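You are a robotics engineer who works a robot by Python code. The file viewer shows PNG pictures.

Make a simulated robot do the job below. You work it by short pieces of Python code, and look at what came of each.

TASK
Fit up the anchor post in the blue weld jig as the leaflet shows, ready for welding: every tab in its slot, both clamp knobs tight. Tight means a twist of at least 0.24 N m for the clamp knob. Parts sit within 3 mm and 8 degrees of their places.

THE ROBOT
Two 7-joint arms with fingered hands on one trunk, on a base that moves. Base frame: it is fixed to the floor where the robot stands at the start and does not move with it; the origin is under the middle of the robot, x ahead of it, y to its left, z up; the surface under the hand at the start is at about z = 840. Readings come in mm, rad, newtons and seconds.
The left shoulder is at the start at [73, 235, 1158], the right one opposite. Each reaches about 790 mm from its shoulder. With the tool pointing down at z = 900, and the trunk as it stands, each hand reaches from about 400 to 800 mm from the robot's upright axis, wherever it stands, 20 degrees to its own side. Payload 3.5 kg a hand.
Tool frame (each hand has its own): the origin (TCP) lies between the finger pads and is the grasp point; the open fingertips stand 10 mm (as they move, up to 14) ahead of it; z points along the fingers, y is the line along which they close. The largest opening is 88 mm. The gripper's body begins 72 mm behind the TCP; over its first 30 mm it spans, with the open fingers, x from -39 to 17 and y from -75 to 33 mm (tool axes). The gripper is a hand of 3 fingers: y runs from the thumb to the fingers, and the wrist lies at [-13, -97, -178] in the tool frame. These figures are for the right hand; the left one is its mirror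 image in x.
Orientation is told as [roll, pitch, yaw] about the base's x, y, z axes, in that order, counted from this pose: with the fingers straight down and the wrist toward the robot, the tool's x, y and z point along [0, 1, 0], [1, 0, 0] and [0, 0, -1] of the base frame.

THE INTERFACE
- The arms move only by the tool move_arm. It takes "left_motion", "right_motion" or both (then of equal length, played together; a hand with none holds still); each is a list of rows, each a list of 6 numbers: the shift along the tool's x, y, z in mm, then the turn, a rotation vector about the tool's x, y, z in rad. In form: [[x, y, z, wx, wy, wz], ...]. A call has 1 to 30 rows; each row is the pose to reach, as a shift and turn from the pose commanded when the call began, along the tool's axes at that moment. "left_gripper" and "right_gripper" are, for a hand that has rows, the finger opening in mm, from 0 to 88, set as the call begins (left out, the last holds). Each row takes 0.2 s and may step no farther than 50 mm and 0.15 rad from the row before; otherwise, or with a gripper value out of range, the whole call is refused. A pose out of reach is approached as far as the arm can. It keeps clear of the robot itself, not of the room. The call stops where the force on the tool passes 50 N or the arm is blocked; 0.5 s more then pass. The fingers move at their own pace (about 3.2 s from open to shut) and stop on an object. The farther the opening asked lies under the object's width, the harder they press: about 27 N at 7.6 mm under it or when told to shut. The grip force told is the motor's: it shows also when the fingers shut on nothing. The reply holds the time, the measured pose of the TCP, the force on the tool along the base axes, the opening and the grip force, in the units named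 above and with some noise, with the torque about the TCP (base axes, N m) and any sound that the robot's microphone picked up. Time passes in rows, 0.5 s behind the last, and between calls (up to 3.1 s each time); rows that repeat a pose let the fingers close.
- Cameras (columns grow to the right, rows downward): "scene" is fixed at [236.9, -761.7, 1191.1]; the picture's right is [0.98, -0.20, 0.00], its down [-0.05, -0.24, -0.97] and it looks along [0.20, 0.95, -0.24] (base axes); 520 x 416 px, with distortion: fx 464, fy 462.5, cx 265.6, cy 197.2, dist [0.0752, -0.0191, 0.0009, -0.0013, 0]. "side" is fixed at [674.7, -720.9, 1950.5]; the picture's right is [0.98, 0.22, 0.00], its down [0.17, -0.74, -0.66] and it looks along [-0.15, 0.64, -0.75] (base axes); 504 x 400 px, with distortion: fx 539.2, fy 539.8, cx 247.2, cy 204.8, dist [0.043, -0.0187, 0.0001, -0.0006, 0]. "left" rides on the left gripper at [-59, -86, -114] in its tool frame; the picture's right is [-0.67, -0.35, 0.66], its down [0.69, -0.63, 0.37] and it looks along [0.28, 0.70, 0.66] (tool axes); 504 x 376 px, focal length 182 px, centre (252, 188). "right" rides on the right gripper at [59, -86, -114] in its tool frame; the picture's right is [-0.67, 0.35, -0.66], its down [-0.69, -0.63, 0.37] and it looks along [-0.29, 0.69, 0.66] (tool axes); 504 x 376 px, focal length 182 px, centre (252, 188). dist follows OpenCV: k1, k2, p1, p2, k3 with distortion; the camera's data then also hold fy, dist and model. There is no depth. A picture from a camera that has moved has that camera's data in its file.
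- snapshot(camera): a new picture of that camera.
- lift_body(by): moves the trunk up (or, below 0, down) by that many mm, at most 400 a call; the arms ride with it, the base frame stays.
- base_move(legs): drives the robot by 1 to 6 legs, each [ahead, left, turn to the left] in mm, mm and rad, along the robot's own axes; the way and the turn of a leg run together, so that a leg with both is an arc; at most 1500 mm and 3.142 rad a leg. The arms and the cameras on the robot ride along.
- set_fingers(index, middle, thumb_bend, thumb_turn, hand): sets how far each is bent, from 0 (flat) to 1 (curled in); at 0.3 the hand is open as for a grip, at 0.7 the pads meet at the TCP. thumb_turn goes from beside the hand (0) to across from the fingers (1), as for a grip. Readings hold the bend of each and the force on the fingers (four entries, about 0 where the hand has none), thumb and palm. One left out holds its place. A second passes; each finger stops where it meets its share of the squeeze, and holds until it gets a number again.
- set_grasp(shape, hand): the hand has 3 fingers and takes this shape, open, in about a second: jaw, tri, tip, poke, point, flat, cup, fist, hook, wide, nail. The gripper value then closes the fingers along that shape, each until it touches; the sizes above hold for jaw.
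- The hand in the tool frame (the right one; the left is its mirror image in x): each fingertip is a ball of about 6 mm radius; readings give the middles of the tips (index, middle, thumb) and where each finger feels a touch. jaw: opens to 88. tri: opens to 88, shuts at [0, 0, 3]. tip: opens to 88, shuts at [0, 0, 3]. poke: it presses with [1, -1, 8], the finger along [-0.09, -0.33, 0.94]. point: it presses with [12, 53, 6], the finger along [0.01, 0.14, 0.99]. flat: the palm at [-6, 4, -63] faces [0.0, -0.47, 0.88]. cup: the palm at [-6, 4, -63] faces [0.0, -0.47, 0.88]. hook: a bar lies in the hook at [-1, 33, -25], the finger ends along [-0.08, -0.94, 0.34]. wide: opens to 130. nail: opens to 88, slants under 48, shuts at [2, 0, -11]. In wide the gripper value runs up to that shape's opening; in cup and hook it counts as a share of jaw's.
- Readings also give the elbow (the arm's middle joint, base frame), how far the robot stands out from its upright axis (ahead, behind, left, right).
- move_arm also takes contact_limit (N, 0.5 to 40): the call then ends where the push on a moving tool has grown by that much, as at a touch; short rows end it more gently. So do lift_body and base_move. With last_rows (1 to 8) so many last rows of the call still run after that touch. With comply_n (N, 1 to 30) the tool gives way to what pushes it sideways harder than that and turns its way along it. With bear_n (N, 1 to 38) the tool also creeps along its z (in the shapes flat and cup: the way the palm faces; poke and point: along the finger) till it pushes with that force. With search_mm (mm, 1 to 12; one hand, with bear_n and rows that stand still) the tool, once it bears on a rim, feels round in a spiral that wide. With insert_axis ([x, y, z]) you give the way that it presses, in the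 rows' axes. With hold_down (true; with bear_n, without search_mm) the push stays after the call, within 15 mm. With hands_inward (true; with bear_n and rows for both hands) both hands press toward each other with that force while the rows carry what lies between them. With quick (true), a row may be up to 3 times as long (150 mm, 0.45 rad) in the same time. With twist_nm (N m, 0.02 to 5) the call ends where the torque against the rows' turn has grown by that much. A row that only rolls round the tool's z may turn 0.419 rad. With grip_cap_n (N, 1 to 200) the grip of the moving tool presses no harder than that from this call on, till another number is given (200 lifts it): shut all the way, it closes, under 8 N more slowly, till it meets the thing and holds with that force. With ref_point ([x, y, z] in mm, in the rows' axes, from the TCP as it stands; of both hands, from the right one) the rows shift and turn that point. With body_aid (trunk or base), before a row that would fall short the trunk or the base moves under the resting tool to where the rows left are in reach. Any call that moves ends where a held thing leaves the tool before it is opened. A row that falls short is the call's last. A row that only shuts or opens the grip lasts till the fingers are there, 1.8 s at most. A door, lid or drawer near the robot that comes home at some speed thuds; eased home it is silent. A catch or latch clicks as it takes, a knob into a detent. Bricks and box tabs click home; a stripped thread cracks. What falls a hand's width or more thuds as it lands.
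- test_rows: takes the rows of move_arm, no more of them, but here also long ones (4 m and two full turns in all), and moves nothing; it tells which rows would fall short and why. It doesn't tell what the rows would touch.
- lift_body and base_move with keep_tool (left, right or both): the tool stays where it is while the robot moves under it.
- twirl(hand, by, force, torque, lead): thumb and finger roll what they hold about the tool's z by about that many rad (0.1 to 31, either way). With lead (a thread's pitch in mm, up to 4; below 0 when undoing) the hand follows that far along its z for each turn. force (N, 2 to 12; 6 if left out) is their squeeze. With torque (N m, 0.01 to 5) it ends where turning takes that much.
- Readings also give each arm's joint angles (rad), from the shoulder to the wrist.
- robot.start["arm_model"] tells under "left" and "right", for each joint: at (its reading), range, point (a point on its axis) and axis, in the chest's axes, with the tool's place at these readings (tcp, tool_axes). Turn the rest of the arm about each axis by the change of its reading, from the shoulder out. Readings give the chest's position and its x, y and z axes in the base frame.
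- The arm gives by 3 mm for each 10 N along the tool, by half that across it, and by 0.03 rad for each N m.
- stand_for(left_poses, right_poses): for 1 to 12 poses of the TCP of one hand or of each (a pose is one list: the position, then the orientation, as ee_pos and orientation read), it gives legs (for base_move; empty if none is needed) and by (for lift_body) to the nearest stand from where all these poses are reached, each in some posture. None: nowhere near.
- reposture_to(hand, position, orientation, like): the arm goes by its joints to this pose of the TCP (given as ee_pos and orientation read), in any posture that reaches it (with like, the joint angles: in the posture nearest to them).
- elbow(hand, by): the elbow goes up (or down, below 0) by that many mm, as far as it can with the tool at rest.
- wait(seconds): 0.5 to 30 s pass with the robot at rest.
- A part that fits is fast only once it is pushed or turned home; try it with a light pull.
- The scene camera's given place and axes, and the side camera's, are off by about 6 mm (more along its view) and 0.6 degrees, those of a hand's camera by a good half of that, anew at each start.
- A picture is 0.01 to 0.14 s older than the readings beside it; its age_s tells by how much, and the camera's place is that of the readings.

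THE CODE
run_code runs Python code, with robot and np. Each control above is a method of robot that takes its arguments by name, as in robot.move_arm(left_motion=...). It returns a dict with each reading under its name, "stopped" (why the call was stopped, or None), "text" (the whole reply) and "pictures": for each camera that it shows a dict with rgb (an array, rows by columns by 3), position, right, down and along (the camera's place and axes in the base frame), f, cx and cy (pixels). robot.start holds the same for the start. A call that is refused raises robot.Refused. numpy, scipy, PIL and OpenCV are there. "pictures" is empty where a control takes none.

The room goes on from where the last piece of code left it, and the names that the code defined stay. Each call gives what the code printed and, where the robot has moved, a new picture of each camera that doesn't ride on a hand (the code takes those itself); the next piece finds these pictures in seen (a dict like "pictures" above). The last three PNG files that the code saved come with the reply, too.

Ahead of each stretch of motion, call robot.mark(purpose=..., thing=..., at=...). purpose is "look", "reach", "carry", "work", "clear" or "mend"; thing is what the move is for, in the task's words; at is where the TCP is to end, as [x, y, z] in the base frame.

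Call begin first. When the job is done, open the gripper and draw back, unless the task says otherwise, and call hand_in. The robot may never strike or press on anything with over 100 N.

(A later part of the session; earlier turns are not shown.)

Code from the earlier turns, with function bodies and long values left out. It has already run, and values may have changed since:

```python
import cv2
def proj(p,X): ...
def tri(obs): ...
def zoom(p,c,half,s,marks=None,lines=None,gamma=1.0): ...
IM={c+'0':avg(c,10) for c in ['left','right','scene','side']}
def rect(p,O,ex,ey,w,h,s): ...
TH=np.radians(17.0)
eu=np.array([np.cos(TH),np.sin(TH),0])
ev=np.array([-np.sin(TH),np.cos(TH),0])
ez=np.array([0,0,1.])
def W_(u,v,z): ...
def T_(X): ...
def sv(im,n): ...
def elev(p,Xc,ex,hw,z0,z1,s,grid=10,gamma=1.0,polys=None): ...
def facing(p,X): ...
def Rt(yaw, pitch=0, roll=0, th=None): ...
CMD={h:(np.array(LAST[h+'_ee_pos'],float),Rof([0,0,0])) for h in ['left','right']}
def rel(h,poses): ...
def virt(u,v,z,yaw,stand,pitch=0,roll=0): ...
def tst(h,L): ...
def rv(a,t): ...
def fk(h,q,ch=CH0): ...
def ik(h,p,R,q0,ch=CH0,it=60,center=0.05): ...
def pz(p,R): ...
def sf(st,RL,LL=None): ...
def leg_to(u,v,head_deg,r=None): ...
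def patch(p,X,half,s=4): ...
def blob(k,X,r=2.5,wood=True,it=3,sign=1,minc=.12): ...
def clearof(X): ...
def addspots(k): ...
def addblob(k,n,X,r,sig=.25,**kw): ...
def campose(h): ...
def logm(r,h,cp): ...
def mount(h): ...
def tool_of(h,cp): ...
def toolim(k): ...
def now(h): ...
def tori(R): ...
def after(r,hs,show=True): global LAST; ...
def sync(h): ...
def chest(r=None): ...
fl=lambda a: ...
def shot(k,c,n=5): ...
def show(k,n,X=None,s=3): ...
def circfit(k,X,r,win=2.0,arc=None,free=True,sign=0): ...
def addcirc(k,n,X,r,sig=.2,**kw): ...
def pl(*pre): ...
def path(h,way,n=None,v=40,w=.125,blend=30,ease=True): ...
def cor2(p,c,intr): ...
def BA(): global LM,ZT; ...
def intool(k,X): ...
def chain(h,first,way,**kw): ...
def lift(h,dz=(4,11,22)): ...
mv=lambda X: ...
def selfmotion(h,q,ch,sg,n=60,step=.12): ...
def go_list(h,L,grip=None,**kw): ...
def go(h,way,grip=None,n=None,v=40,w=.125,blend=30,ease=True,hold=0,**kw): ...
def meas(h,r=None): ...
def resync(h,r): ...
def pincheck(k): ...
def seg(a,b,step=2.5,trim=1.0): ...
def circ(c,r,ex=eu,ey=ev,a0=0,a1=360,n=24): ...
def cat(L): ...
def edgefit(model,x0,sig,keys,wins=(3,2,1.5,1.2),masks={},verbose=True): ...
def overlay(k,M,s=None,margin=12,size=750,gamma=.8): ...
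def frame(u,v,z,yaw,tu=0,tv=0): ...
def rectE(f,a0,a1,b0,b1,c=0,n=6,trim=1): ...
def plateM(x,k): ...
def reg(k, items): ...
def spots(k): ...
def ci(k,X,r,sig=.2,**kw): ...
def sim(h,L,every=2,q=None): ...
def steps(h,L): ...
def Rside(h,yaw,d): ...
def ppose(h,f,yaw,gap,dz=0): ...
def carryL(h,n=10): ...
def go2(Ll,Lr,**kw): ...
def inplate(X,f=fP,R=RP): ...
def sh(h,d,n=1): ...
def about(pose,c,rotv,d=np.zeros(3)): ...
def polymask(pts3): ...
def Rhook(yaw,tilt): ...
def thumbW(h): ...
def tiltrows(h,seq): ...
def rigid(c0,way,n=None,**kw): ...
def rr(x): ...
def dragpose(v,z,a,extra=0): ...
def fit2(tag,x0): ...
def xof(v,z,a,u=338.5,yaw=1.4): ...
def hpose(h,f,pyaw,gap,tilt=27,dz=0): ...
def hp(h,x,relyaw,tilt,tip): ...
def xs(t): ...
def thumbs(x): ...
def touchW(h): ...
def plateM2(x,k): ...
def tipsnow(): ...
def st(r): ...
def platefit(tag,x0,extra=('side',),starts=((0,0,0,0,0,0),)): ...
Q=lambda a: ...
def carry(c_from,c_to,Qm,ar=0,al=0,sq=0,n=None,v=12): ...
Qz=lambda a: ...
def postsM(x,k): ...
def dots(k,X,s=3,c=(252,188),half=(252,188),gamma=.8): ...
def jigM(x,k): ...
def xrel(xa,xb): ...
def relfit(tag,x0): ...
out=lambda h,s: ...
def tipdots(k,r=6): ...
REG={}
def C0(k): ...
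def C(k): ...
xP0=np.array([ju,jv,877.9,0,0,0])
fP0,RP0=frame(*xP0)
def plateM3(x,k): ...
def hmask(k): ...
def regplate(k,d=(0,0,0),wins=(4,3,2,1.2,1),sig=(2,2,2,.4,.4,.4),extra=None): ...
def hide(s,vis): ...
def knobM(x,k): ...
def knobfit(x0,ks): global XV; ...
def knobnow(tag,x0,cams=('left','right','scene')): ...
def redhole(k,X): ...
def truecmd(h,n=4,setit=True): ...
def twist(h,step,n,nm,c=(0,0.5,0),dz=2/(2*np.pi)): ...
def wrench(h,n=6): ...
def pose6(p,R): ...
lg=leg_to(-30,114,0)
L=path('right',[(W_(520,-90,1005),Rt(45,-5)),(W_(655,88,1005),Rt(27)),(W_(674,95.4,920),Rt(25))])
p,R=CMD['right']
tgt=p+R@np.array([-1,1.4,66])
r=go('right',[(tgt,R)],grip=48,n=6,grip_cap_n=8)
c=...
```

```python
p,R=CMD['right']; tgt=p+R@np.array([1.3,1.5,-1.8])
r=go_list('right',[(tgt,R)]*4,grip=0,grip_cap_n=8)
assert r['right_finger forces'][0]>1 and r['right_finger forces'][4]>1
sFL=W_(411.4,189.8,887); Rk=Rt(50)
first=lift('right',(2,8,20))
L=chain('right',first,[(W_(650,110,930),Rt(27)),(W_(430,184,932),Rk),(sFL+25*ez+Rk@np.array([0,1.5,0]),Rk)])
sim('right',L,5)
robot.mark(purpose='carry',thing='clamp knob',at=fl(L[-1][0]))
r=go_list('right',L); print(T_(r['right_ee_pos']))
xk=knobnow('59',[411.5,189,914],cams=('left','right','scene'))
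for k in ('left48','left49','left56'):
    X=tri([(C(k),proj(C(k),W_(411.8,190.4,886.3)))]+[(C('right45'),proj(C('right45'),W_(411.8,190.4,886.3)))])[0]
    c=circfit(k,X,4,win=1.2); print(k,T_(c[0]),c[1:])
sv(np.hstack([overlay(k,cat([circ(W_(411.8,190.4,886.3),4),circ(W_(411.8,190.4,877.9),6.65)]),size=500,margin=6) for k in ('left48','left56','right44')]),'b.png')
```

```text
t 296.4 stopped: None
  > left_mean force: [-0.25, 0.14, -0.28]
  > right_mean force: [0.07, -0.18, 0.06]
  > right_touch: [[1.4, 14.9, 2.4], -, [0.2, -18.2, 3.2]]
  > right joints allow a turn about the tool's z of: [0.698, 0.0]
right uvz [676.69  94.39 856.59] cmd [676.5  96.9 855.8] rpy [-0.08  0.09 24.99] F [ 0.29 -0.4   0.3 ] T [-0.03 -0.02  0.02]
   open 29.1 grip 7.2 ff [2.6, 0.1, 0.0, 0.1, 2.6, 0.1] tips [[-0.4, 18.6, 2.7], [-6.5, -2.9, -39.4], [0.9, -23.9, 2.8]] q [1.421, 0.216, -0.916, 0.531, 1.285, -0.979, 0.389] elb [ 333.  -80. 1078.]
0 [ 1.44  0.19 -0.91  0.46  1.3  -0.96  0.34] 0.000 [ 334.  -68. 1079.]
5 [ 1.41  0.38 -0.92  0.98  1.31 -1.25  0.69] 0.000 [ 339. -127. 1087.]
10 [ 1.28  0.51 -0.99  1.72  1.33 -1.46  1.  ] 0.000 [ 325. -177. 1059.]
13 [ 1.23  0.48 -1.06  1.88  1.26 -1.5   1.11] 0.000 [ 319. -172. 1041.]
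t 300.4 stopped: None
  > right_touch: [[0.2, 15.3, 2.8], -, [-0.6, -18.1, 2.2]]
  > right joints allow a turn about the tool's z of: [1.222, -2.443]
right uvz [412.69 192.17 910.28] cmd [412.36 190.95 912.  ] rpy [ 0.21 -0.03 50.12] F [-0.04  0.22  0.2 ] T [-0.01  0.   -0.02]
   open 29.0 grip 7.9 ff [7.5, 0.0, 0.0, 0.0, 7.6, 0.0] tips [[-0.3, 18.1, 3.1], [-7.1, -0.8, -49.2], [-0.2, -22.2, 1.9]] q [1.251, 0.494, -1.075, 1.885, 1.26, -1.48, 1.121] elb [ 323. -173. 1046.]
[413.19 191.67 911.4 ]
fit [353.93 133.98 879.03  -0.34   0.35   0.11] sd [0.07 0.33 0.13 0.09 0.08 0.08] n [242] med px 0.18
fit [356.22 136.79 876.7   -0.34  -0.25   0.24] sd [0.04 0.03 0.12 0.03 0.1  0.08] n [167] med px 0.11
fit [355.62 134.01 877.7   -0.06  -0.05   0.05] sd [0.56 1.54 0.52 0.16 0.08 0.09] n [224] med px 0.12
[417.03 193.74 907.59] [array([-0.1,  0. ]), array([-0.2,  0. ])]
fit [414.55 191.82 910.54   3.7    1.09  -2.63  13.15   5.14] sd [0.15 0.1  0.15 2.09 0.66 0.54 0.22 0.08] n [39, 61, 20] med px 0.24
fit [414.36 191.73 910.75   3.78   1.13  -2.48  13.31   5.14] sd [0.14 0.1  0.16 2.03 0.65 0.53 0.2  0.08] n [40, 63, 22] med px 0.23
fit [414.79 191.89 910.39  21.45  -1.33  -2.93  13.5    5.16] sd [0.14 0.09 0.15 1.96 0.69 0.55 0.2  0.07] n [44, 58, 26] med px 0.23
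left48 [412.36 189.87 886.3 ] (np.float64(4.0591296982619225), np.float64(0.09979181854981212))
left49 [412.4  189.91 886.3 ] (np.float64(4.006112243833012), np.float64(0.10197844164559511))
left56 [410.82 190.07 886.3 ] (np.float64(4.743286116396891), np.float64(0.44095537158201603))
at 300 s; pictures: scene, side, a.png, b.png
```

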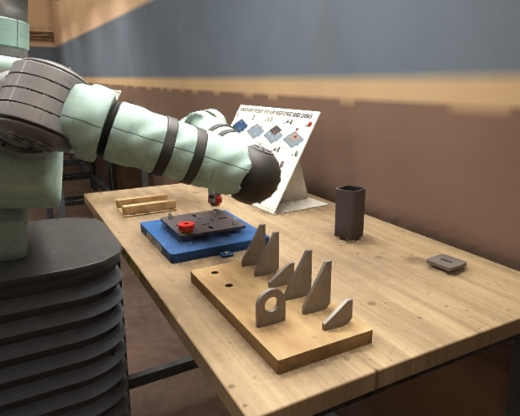

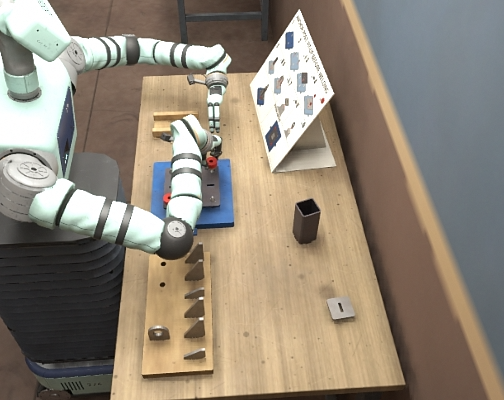

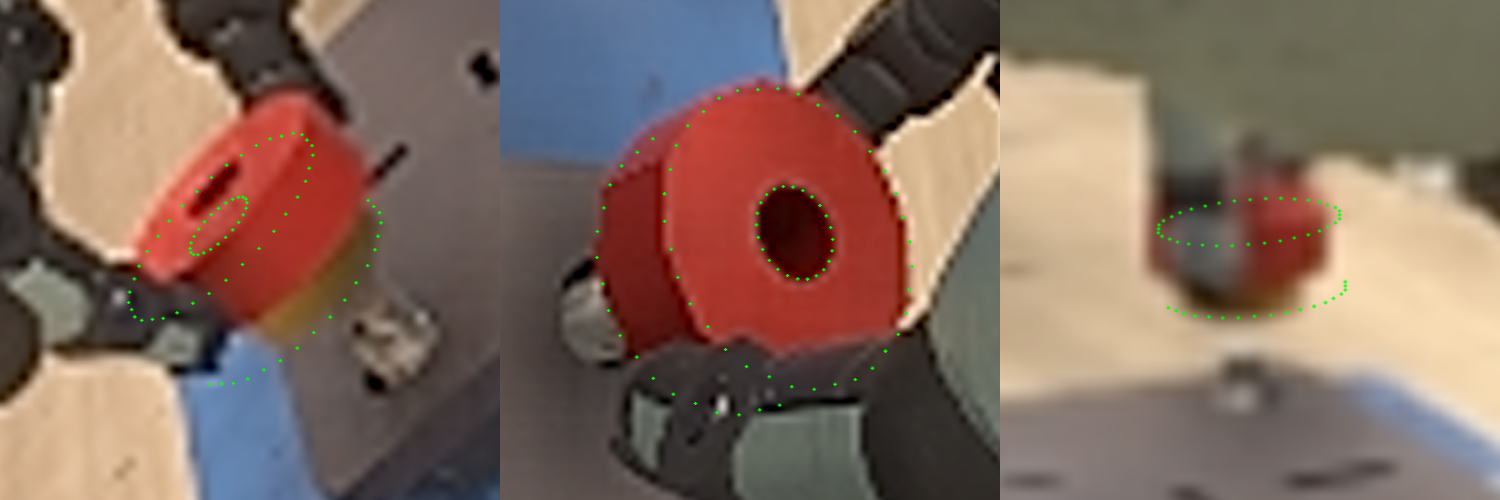

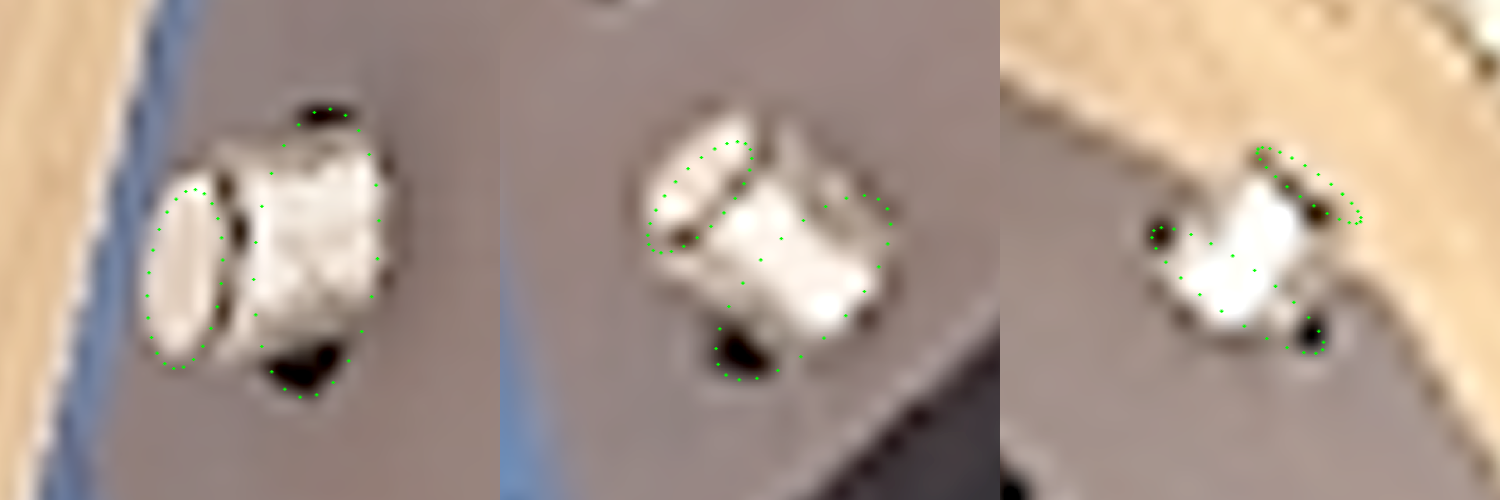

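```python
xk=knobfit([411.5,190.5,914.3],['left59','right59','scene59'])
sv(np.hstack([overlay(k,knobM(xk,k),size=500) for k in ('left59','right59','scene59')]),'a.png')
```

```text
fit [411.42 190.74 914.05   4.21   0.14  -0.57  12.09   5.02] sd [0.08 0.07 0.07 1.59 0.36 0.37 0.17 0.06] n [66, 68, 33] med px 0.16
fit [411.42 190.75 914.04   4.28   0.22  -0.59  12.08   5.01] sd [0.08 0.06 0.07 1.5  0.36 0.37 0.17 0.06] n [68, 68, 35] med px 0.15
fit [411.49 190.74 914.04  16.05   0.17  -0.64  11.97   5.02] sd [0.09 0.07 0.07 1.74 0.37 0.39 0.19 0.06] n [68, 70, 38] med px 0.16
at 300 s; pictures: a.png
```

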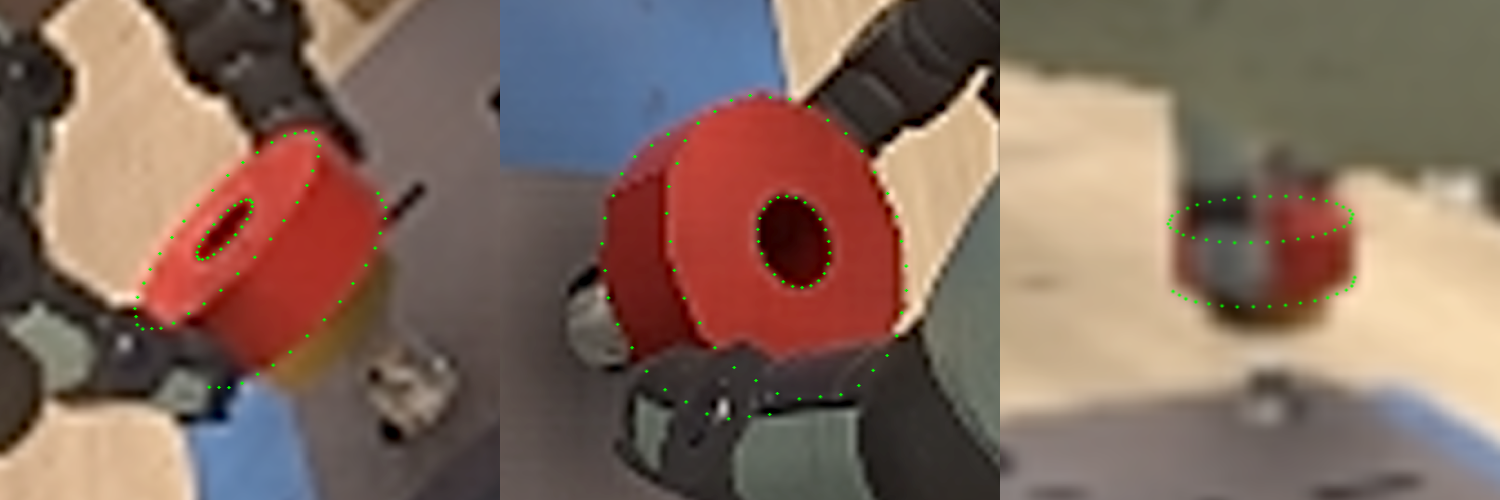

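```python
p,R=CMD['right']; d=-.3*eu-1.1*ev
L=[(p+d-z*ez,R) for z in (3,6,8,9.2,10.4,11.6,12.8,14)]
robot.mark(purpose='carry',thing='clamp knob',at=fl(L[-4][0]))
r=go_list('right',L,contact_limit=2.5)
def knobnow(tag,x0,cams=('left','right','scene')):
    ks=[c_+tag for c_ in cams]
    for c_,k in zip(cams,ks):
        shot(k,c_); regplate(k,**({'wins':(2,1.2,1)} if c_ in('scene','side') else {}))
    xk=knobfit(x0,ks)
    sv(np.hstack([overlay(k,knobM(xk,k),size=500) for k in ks]),'a.png'); return xk
xk=knobnow('60',[411.2,189.6,904]); truecmd('right')
```

```text
t 301.9 stopped: stopped in row 5 (right hand): the force on the tool changed by as much as was asked; the commanded pose now lies on the row's line, as far along as the tool got
  > right_touch: [[0.4, 16.3, 3.1], -, [-0.4, -17.0, 1.8]]
  > right joints allow a turn about the tool's z of: [1.222, -2.443]
  > stopped in row 5 (right hand): the force on the tool changed by as much as was asked; the commanded pose now lies on the row's line, as far along as the tool got
right uvz [412.52 190.02 903.02] cmd [412.16 189.27 903.38] rpy [ 0.19 -0.17 50.1 ] F [ 1.    1.89 -0.9 ] T [ 0.03 -0.04 -0.01]
   open 28.9 grip 8.2 ff [8.2, 0.0, 0.1, 0.1, 6.9, 0.0] tips [[-0.9, 19.7, 2.2], [-7.1, -0.8, -49.2], [0.3, -20.5, 1.6]] q [1.232, 0.497, -1.082, 1.887, 1.239, -1.466, 1.112] elb [ 319. -175. 1042.]
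fit [353.87 133.88 879.11  -0.33   0.27   0.09] sd [0.08 0.37 0.15 0.09 0.09 0.09] n [241] med px 0.19
fit [356.84 137.11 877.29  -0.37  -0.22   0.21] sd [0.04 0.03 0.11 0.03 0.1  0.09] n [165] med px 0.1
fit [355.74 134.68 877.48  -0.07  -0.03   0.1 ] sd [0.56 1.54 0.52 0.16 0.08 0.09] n [219] med px 0.13
fit [410.91 188.93 906.06   2.96   1.97   0.84  11.83   5.05] sd [0.09 0.07 0.08 1.64 0.4  0.35 0.18 0.07] n [67, 63, 39] med px 0.15
fit [410.9  188.92 906.05   3.21   2.03   0.89  11.79   5.05] sd [0.09 0.07 0.08 1.64 0.39 0.35 0.18 0.07] n [71, 63, 39] med px 0.16
fit [410.91 188.98 906.02  19.84   2.36   1.05  11.76   5.06] sd [0.1  0.07 0.08 1.95 0.42 0.44 0.19 0.06] n [73, 66, 42] med px 0.18
right true cmd [411.08 189.56 902.87] [ 0.   -0.01 50.  ] rms 0.14 | mine [412.16 189.27 903.38] [ 0.23 -0.06 50.14]
at 302 s; pictures: scene, side, a.png
```

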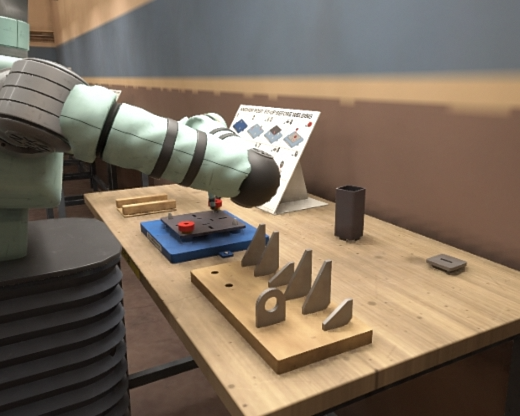

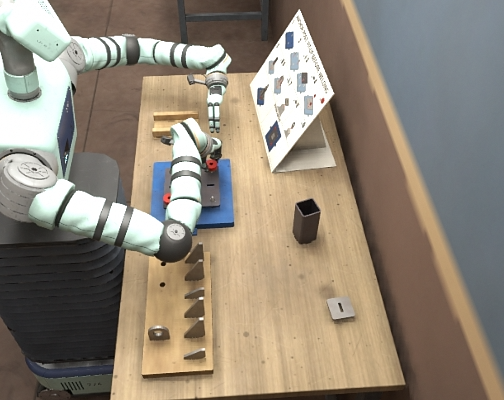

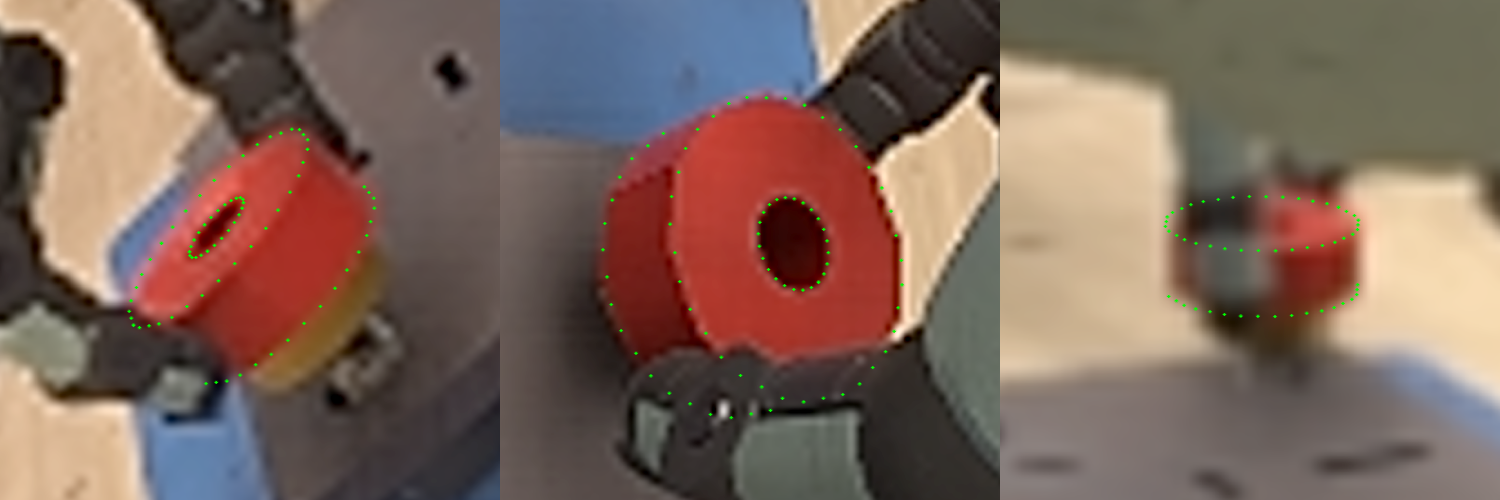

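```python
p,R=CMD['right']; d=.4*eu+1.0*ev
L=[(p+d-z*ez,R) for z in (.7,1.4,2.1,2.8)]
r=go_list('right',L,contact_limit=3.5)
xk=knobnow('61',[411.2,189.8,904]); truecmd('right')
```

```text
t 303.0 stopped: None
  > right_touch: [[0.3, 15.1, 2.6], -, [0.6, -15.9, 2.3]]
  > right joints allow a turn about the tool's z of: [1.222, -2.443]
right uvz [410.73 191.43 900.37] cmd [411.48 190.56 900.07] rpy [ 0.11 -0.01 50.08] F [ 1.02 -1.46  2.5 ] T [-0.05  0.01  0.01]
   open 28.9 grip 8.3 ff [7.4, 0.0, 0.0, 0.1, 8.1, 0.0] tips [[-0.9, 19.7, 2.2], [-7.1, -0.8, -49.2], [0.2, -20.5, 1.6]] q [1.23, 0.492, -1.086, 1.881, 1.234, -1.464, 1.11] elb [ 318. -176. 1040.]
fit [353.85 133.52 878.92  -0.38   0.24   0.13] sd [0.08 0.36 0.15 0.08 0.08 0.08] n [242] med px 0.2
fit [354.72 133.95 877.82   0.16   1.22   0.53] sd [0.07 0.08 0.22 0.09 0.14 0.15] n [80] med px 0.15
fit [355.73 134.6  877.48  -0.11  -0.05   0.11] sd [0.56 1.52 0.52 0.16 0.08 0.09] n [222] med px 0.12
fit [408.87 192.43 905.3   -1.37   0.74   0.98  11.75   4.88] sd [0.11 0.1  0.1  1.9  0.46 0.43 0.15 0.11] n [68, 65, 37] med px 0.25
fit [409.14 192.16 905.24  16.89   0.77   1.44  11.86   4.64] sd [0.11 0.11 0.09 1.94 0.43 0.48 0.16 0.14] n [70, 61, 37] med px 0.27
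fit [408.89 192.51 905.32  26.95   0.78   1.05  11.79   4.85] sd [0.12 0.1  0.09 1.82 0.45 0.46 0.14 0.1 ] n [68, 65, 39] med px 0.27
right true cmd [411.66 190.44 899.87] [ 0.01 -0.02 50.  ] rms 0.11 | mine [411.48 190.56 900.07] [ 0.   -0.01 50.  ]
at 303 s; pictures: scene, side, a.png
```

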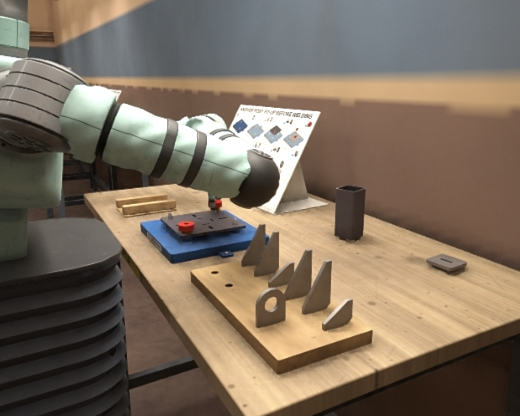

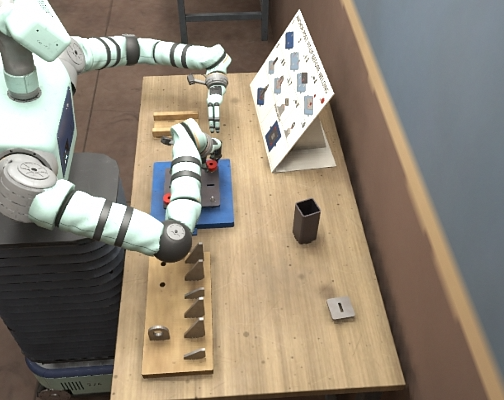

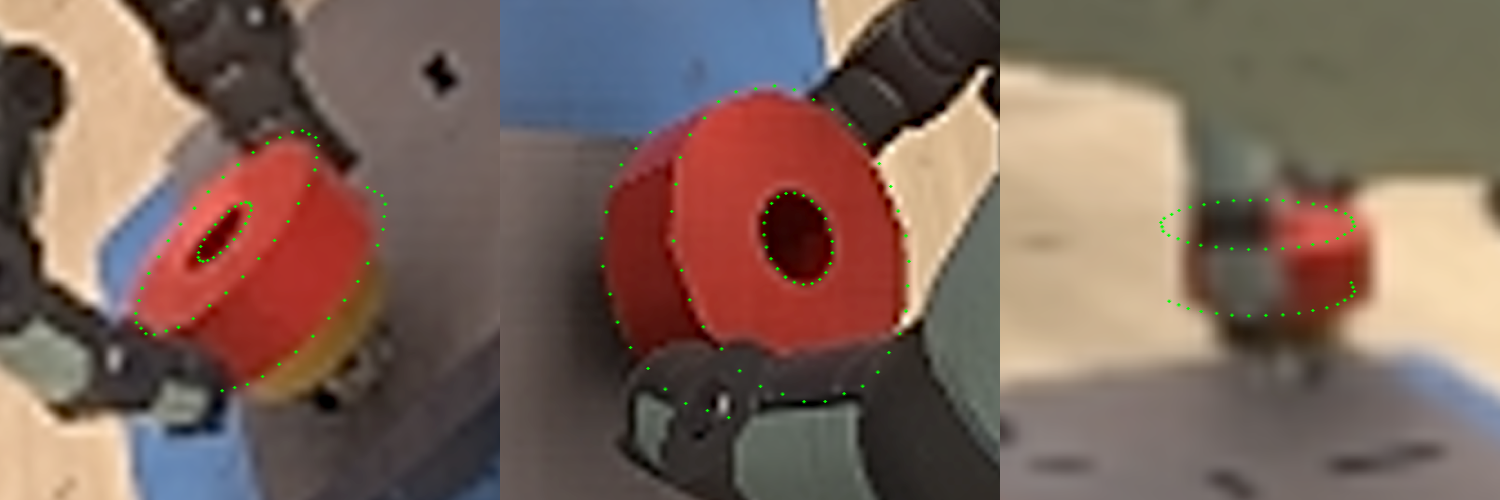

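```python
def edgescore(model,x,k,ms):
    p=C(k);X,D=model(x,k);uv=proj(p,X);t=proj(p,X+.3*D)-uv;t/=np.linalg.norm(t,axis=1)[:,None]+1e-9;n=np.stack([-t[:,1],t[:,0]],1)
    img=p['rgb'].astype(np.float32)**.6;Hh,Ww=img.shape[:2]
    ok=(uv[:,0]>3)&(uv[:,0]<Ww-4)&(uv[:,1]>3)&(uv[:,1]<Hh-4)&((X-p['position'])@p['along']>10)
    if k in ms: ok&=~ms[k][np.clip(uv[:,1].round().astype(int),0,Hh-1),np.clip(uv[:,0].round().astype(int),0,Ww-1)]
    s=lambda e:cv2.remap(img,(uv+e*n)[ok,0][None].astype(np.float32),(uv+e*n)[ok,1][None].astype(np.float32),cv2.INTER_LINEAR)[0]
    return np.minimum(np.linalg.norm(s(.7)-s(-.7),axis=1),8).sum()
def regplate(k,d=None,wins=(2.5,1.5,1),sig=(2,2,2,.4,.4,.4),extra=None,rng=3):
    REG.pop(k,None); ms=hmask(k)
    if extra is not None: ms={k:ms.get(k,False)|extra}
    if d is None: d={'r':(.5,2,0),'l':(-1,-.7,1.3),'s':(0,0,0)}[k[0]]
    x0=xP0+np.r_[d,0,0,0]
    if k[0]!='s':
        g=np.arange(-rng,rng+.1,1.); cand=[x0+[a,b,c,0,0,0] for a in g for b in g for c in (-2,-1,0,1,2)]
        x0=max(cand,key=lambda x:edgescore(plateM3,x,k,ms))
    x=edgefit(plateM3,x0,sig,[k],wins=wins,masks=ms)
    f,R=frame(*x); Qm=RP0@R.T; REG[k]=(Qm,fP0(0,0)-Qm@f(0,0)); return x
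regplate('right61')
xk=knobfit([411.2,189.8,904],['left61','right61','scene61'])
assert abs(xk[2]-904)<1.2 and abs(xk[0]-411.3)<1 and abs(xk[1]-189.7)<1
robot.mark(purpose='work',thing='clamp knob',at=fl(CMD['right'][0]-6*ez))
r=robot.twirl(hand='right',by=18,force=7,lead=2); after(r,['right'])
xk=knobnow('62',[411.2,189.7,xk[2]-r['fingers rolled']/np.pi])
```

```text
fit [355.1  137.54 876.66  -0.37  -0.32   0.2 ] sd [0.04 0.03 0.11 0.03 0.1  0.08] n [162] med px 0.1
fit [410.77 189.72 904.55   3.81  -0.29   0.03  12.06   5.05] sd [0.09 0.07 0.08 1.64 0.4  0.39 0.16 0.07] n [69, 66, 45] med px 0.18
fit [410.81 189.72 904.55   5.06  -0.37  -0.    11.93   5.06] sd [0.08 0.07 0.08 1.71 0.39 0.38 0.17 0.06] n [70, 63, 46] med px 0.18
fit [410.78 189.76 904.6   20.54  -0.33   0.42  11.93   5.06] sd [0.08 0.07 0.08 1.66 0.41 0.39 0.17 0.06] n [73, 71, 50] med px 0.18
t 362.3 stopped: None
  > fingers rolled: 17.925
  > strokes: 30
right uvz [411.4  192.27 893.76] cmd [411.66 190.44 899.87] rpy [ 0.16 -0.03 50.22] F [ 0.11 -0.66  0.2 ] T [-0.02 -0.01 -0.01]
   open 36.5 grip 0.0 ff [0.0, 0.0, 0.1, 0.1, 0.1, 0.1] tips [[5.2, 23.7, 3.6], [-6.7, -2.0, -43.2], [-4.5, -24.6, 2.9]] q [1.218, 0.485, -1.093, 1.873, 1.215, -1.452, 1.105] elb [ 316. -173. 1035.]
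fit [353.8  133.37 878.83  -0.36   0.28   0.16] sd [0.08 0.36 0.15 0.08 0.08 0.07] n [244] med px 0.17
fit [356.11 137.03 876.88  -0.26  -0.37   0.23] sd [0.04 0.03 0.11 0.04 0.1  0.09] n [152] med px 0.11
fit [355.7  134.4  877.52  -0.14  -0.07   0.12] sd [0.55 1.5  0.51 0.16 0.08 0.09] n [224] med px 0.14
fit [410.81 189.7  898.81  -4.93   0.12  -0.28  12.13   5.01] sd [0.08 0.06 0.08 1.28 0.38 0.32 0.15 0.06] n [74, 67, 43] med px 0.11
fit [410.82 189.77 898.81   8.26   0.21  -0.16  12.17   5.02] sd [0.09 0.07 0.08 1.47 0.43 0.44 0.16 0.07] n [75, 65, 42] med px 0.19
fit [410.84 189.72 898.79  25.12   0.32  -0.37  12.2    5.01] sd [0.08 0.06 0.08 1.27 0.38 0.32 0.14 0.06] n [78, 68, 43] med px 0.12
at 362 s; pictures: scene, side, a.png
```

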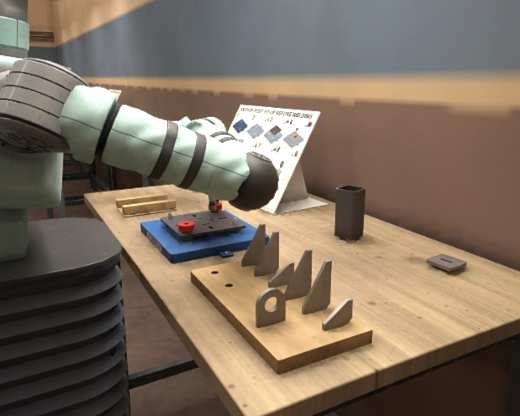

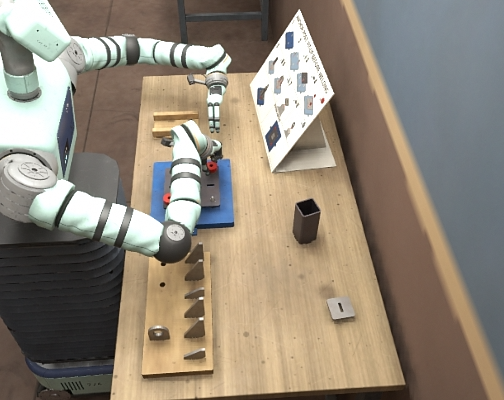

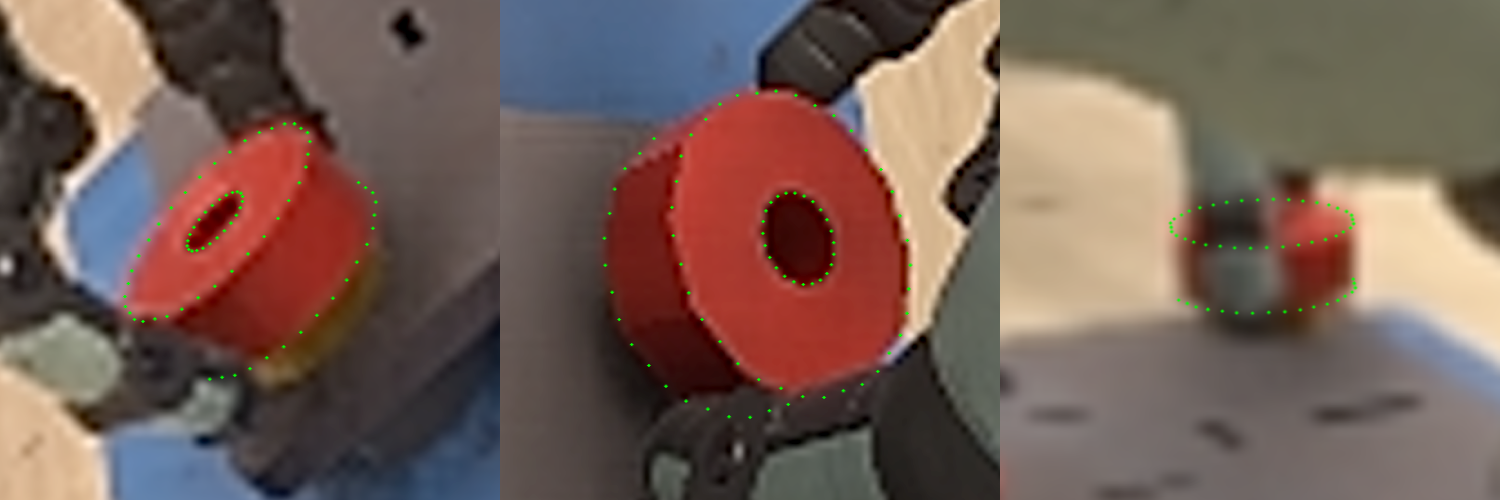

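```python
robot.mark(purpose='work',thing='clamp knob',at=fl(CMD['right'][0]-8*ez))
r=robot.twirl(hand='right',by=7.2,force=7,lead=2); after(r,['right'])
xk=knobnow('63',[410.8,189.7,896.5]); truecmd('right')
def rtool(k,X):
    p,R=toolim(k); Qm,t=REG[k]; return (Qm.T@(np.array(X)-t)-p)@R
print(rtool('right63',W_(*xk[:3])),rtool('right61',W_(410.8,189.7,904.55)))
```

```text
t 388.7 stopped: it turns too hard, or the strokes slip, at about 0.28 N m
  > left_mean force: [-0.01, -0.11, 0.02]
  > right_mean force: [0.43, -0.13, 0.09]
  > fingers rolled: 6.842
  > strokes: 12
right uvz [411.21 190.89 892.64] cmd [411.66 190.44 899.87] rpy [ 0.17 -0.1  50.22] F [-0.57 -0.14 -0.2 ] T [-0.    0.03  0.01]
   open 39.1 grip 0.1 ff [0.0, 0.1, 0.0, 0.0, 0.0, 0.1] tips [[1.3, 23.6, 3.6], [-6.8, -1.0, -38.8], [-1.8, -28.8, 1.6]] q [1.213, 0.487, -1.094, 1.873, 1.208, -1.449, 1.101] elb [ 315. -175. 1034.]
fit [353.71 132.93 878.69  -0.43   0.11   0.12] sd [0.07 0.38 0.15 0.09 0.09 0.08] n [232] med px 0.17
fit [355.88 136.26 877.73  -0.27  -0.3    0.22] sd [0.04 0.03 0.11 0.03 0.09 0.08] n [151] med px 0.1
fit [355.72 134.47 877.48  -0.13  -0.07   0.13] sd [0.55 1.52 0.51 0.16 0.08 0.09] n [221] med px 0.13
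fit [410.92 189.72 896.97   1.88   0.08   0.05  12.25   5.02] sd [0.09 0.07 0.08 1.33 0.35 0.38 0.16 0.07] n [70, 70, 44] med px 0.18
fit [410.84 189.76 896.92  13.12   0.11  -0.14  12.15   5.03] sd [0.08 0.06 0.08 1.37 0.35 0.33 0.15 0.07] n [75, 69, 45] med px 0.13
fit [410.91 189.76 896.93  17.18   0.28  -0.11  12.32   5.01] sd [0.08 0.06 0.07 1.38 0.35 0.4  0.15 0.07] n [77, 74, 42] med px 0.15
right true cmd [412.26 190.97 892.97] [-0.02 -0.01 50.  ] rms 0.15 | mine [411.66 190.44 899.87] [ 0.01 -0.02 50.  ]
[ 0.31  0.54 -3.62] [ 0.92  0.83 -2.42]
at 389 s; pictures: scene, side, a.png
```

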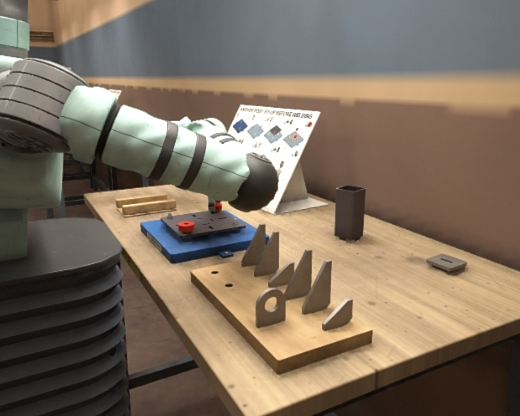

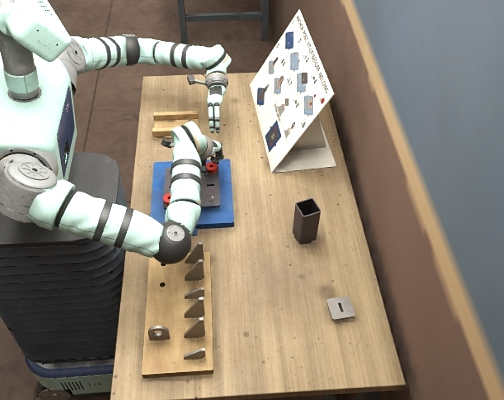

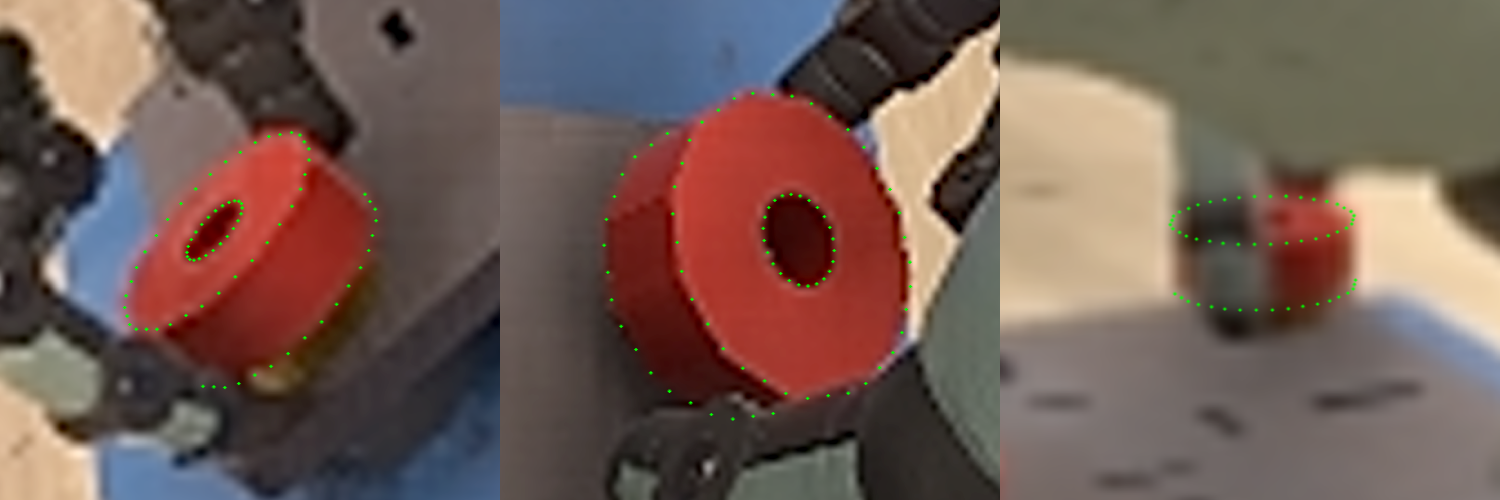

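```python
p,R=CMD['right']
robot.mark(purpose='work',thing='clamp knob',at=fl(p))
r=go_list('right',[(p+R@np.array([0,.8,0]),R)]*3,grip=0,grip_cap_n=15)
if r['right_finger forces'][0]>8: r=twist('right',.025,14,.32,c=(0,-.5,0))
```

```text
t 390.5 stopped: None
  > left_mean force: [-0.25, -0.01, 0.02]
  > right_mean force: [-0.67, -1.34, -0.25]
  > right_touch: [[-0.3, 14.4, 3.4], -, [0.3, -18.3, 1.9]]
  > right joints allow a turn about the tool's z of: [1.222, -2.618]
right uvz [411.38 191.59 892.1 ] cmd [412.78 191.58 892.97] rpy [ 0.22 -0.11 50.19] F [-0.88 -1.51  0.4 ] T [-0.01  0.    0.04]
   open 26.8 grip 14.3 ff [13.3, 0.0, 0.1, 0.0, 14.8, 0.0] tips [[-0.3, 18.5, 2.4], [-7.5, -2.6, -46.4], [-1.3, -22.1, 2.4]] q [1.213, 0.483, -1.094, 1.869, 1.208, -1.445, 1.098] elb [ 318. -178. 1035.]
t 393.7 stopped: None
  > right_touch: [[0.7, 14.1, 2.2], -, [-2.6, -18.3, 1.5]]
  > right joints allow a turn about the tool's z of: [0.873, -2.967]
right uvz [413.18 189.88 891.42] cmd [412.89 191.45 892.91] rpy [-0.09  0.1  30.59] F [ 1.41 -3.25  0.8 ] T [ 0.05 -0.04  0.25]
   open 25.2 grip 14.8 ff [13.7, 0.1, 0.0, 0.0, 17.0, 0.0] tips [[0.8, 17.2, 2.6], [-7.1, -2.3, -50.0], [-3.7, -22.5, 2.1]] q [1.227, 0.419, -1.124, 1.892, 1.145, -1.726, 1.59] elb [ 318. -154. 1029.]
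at 394 s; pictures: scene, side
```

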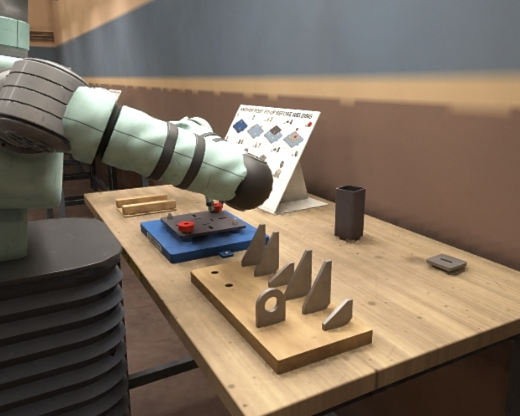

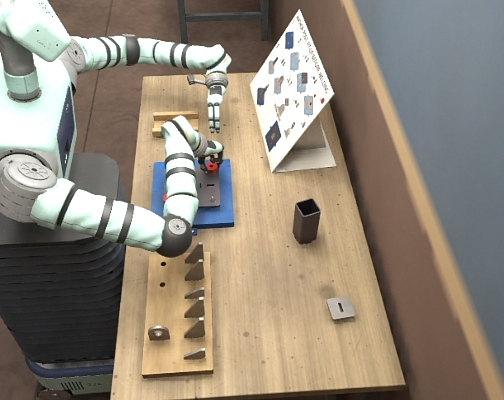

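```python
shot('right64','right')
r=twist('right',.025,12,.08,c=(0,-.5,0))
shot('right65','right')
sv(np.hstack([zoom(IM[k],(242,228),(32,36),8,gamma=.8)[0] for k in ('right63','right64','right65')]),'a.png')
```

```text
t 397.7 stopped: stopped in row 11 (right hand): the torque grew by the amount asked; the commanded pose is now the measured one
  > right_touch: [[-0.1, 13.7, 2.3], -, [2.0, -18.8, 2.7]]
  > right joints allow a turn about the tool's z of: [0.698, -3.316]
  > stopped in row 11 (right hand): the torque grew by the amount asked; the commanded pose is now the measured one
right uvz [412.74 191.17 892.37] cmd [413.11 190.89 891.85] rpy [-0.04 -0.04 16.77] F [-1.88 -0.68  0.3 ] T [-0.02  0.01  0.31]
   open 25.3 grip 14.7 ff [14.7, 0.1, 0.1, 0.0, 16.8, 0.1] tips [[0.8, 17.2, 2.6], [-7.1, -2.3, -50.0], [0.3, -22.7, 2.2]] q [1.239, 0.354, -1.136, 1.874, 1.173, -1.955, 1.929] elb [ 318. -137. 1026.]
at 398 s; pictures: scene, side, a.png
```

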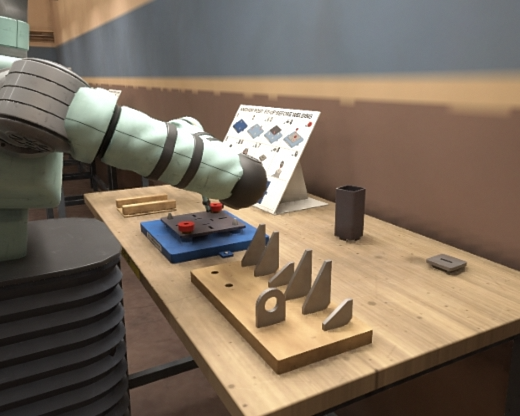

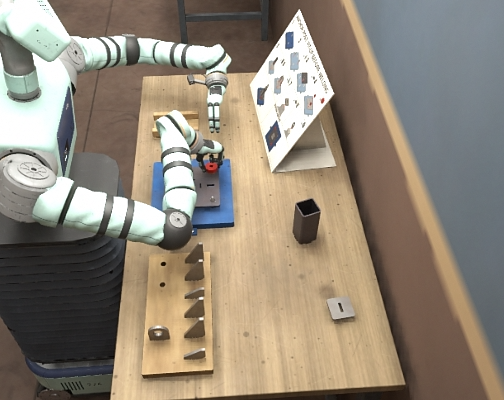

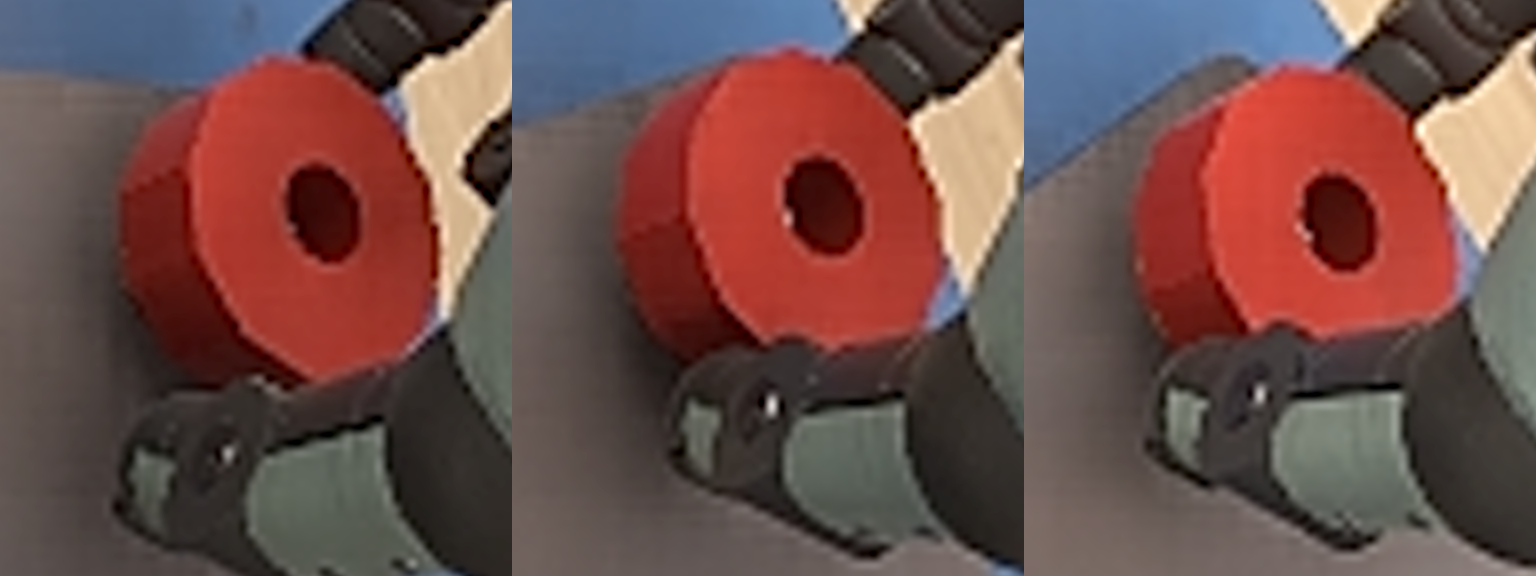

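```python
truecmd('right')
first=[CMD['right']]*2+lift('right',(3,12,30))
L=chain('right',first,[(W_(450,160,985),Rt(17)),(W_(644.3,-29.5,995),Rt(18))])
sim('right',L,4)
robot.mark(purpose='reach',thing='square tube of the post',at=fl(L[-1][0]))
r=go_list('right',L,grip=88)
r=after(robot.set_grasp(shape='tri',hand='right'),['right']); print(T_(r['right_ee_pos']))
for c_ in ('right','scene','side'): shot(c_+'66',c_)
def tubeM(x,k):
    # x: top centre, yaw, tilts, half width, length
    f,R=frame(*x[:6]); f0,R0=frame(*XV[:6]); c=(C(k)['position']-f0(0,0))@R0; h=x[6]; H=x[7]
    L=[]
    if c[2]>0: L+=rectE(f,-h,h,-h,h,0,10,6)+rectE(f,-h+3,h-3,-h+3,h-3,0,10,5)
    for (a,b) in ((1,0),(0,1),(-1,0),(0,-1)):
        vis=a*c[0]+b*c[1]>25; g=lambda t,z:f(a*h-b*t,b*h+a*t,z)
        if vis:
            L+=[seg(g(-20,-H),g(-8,-H),4,1),seg(g(20,-H),g(8,-H),4,1),seg(g(-7,-H-TAB),g(7,-H-TAB),6,1)]
    # silhouettes (rounded corners)
    for a in(-1,1):
        for b in(-1,1):
            if (a*c[0]>25)!=(b*c[1]>25):
                cc=np.array([a,b])*(h-RC); d=np.array([a,b])*(25-RC)-c[:2]; n=np.array([-d[1],d[0]])/np.linalg.norm(d); n*=np.sign(n@[a,b]); e=cc+RC*n
                L.append(seg(f(*e,0),f(*e,-H),24,4))
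    return cat(L)
TAB=5.5;RC=2
XV=[644.3,-29.5,955.8,18,0,0,25,110]
sv(dots('right66',tubeM(XV,'right66')[0]),'a.png')
sv(np.hstack([overlay(k,tubeM(XV,k),size=500) for k in ('scene66','side66','right56')]),'b.png')
```

```text
right true cmd [413.02 191.25 892.03] [ 0.11 -0.22 16.24] rms 0.15 | mine [413.11 190.89 891.85] [ 0.03 -0.1  16.2 ]
0 [ 1.24  0.35 -1.14  1.86  1.16 -1.95  1.93] 0.000 [ 318. -133. 1027.]
4 [ 1.29  0.35 -1.09  1.88  1.26 -2.02  1.96] 0.000 [ 325. -130. 1043.]
8 [ 1.34  0.52 -0.91  1.83  1.41 -1.95  1.7 ] 0.000 [ 331. -175. 1079.]
12 [ 1.28  0.66 -0.74  1.51  1.38 -1.66  1.11] 0.000 [ 319. -221. 1081.]
15 [ 1.31  0.66 -0.68  1.22  1.39 -1.53  0.79] 0.000 [ 323. -219. 1093.]
t 403.2 stopped: None
  > right joints allow a turn about the tool's z of: [1.571, -0.873]
right uvz [645.65 -29.16 995.33] cmd [644.3 -29.5 995. ] rpy [-0.16  0.07 17.92] F [-0.35  0.21 -0.1 ] T [-0.01 -0.02 -0.03]
   open 81.6 grip 0.0 ff [0.1, 0.0, 0.0, 0.1, 0.0, 0.0] tips [[-0.3, 49.3, 1.7], [-7.3, -3.6, -40.3], [0.2, -49.7, 1.4]] q [1.321, 0.681, -0.691, 1.243, 1.403, -1.532, 0.806] elb [ 321. -224. 1093.]
t 404.7 stopped: None
right uvz [645.55 -29.16 995.34] cmd [644.3 -29.5 995. ] rpy [-0.17  0.07 17.92] F [-0.06  1.17  0.1 ] T [-0.01  0.01 -0.04]
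   open 85.2 grip 0.0 ff [0.1, 0.0, 0.0, 0.0, 0.0, 0.1] tips [[7.4, 48.7, 3.1], [-7.8, 45.0, 3.4], [0.2, -49.7, 1.4]] q [1.321, 0.679, -0.693, 1.241, 1.401, -1.531, 0.806] elb [ 319. -223. 1095.]
[645.95 -29.34 995.7 ]
at 405 s; pictures: scene, side, a.png, b.png
```

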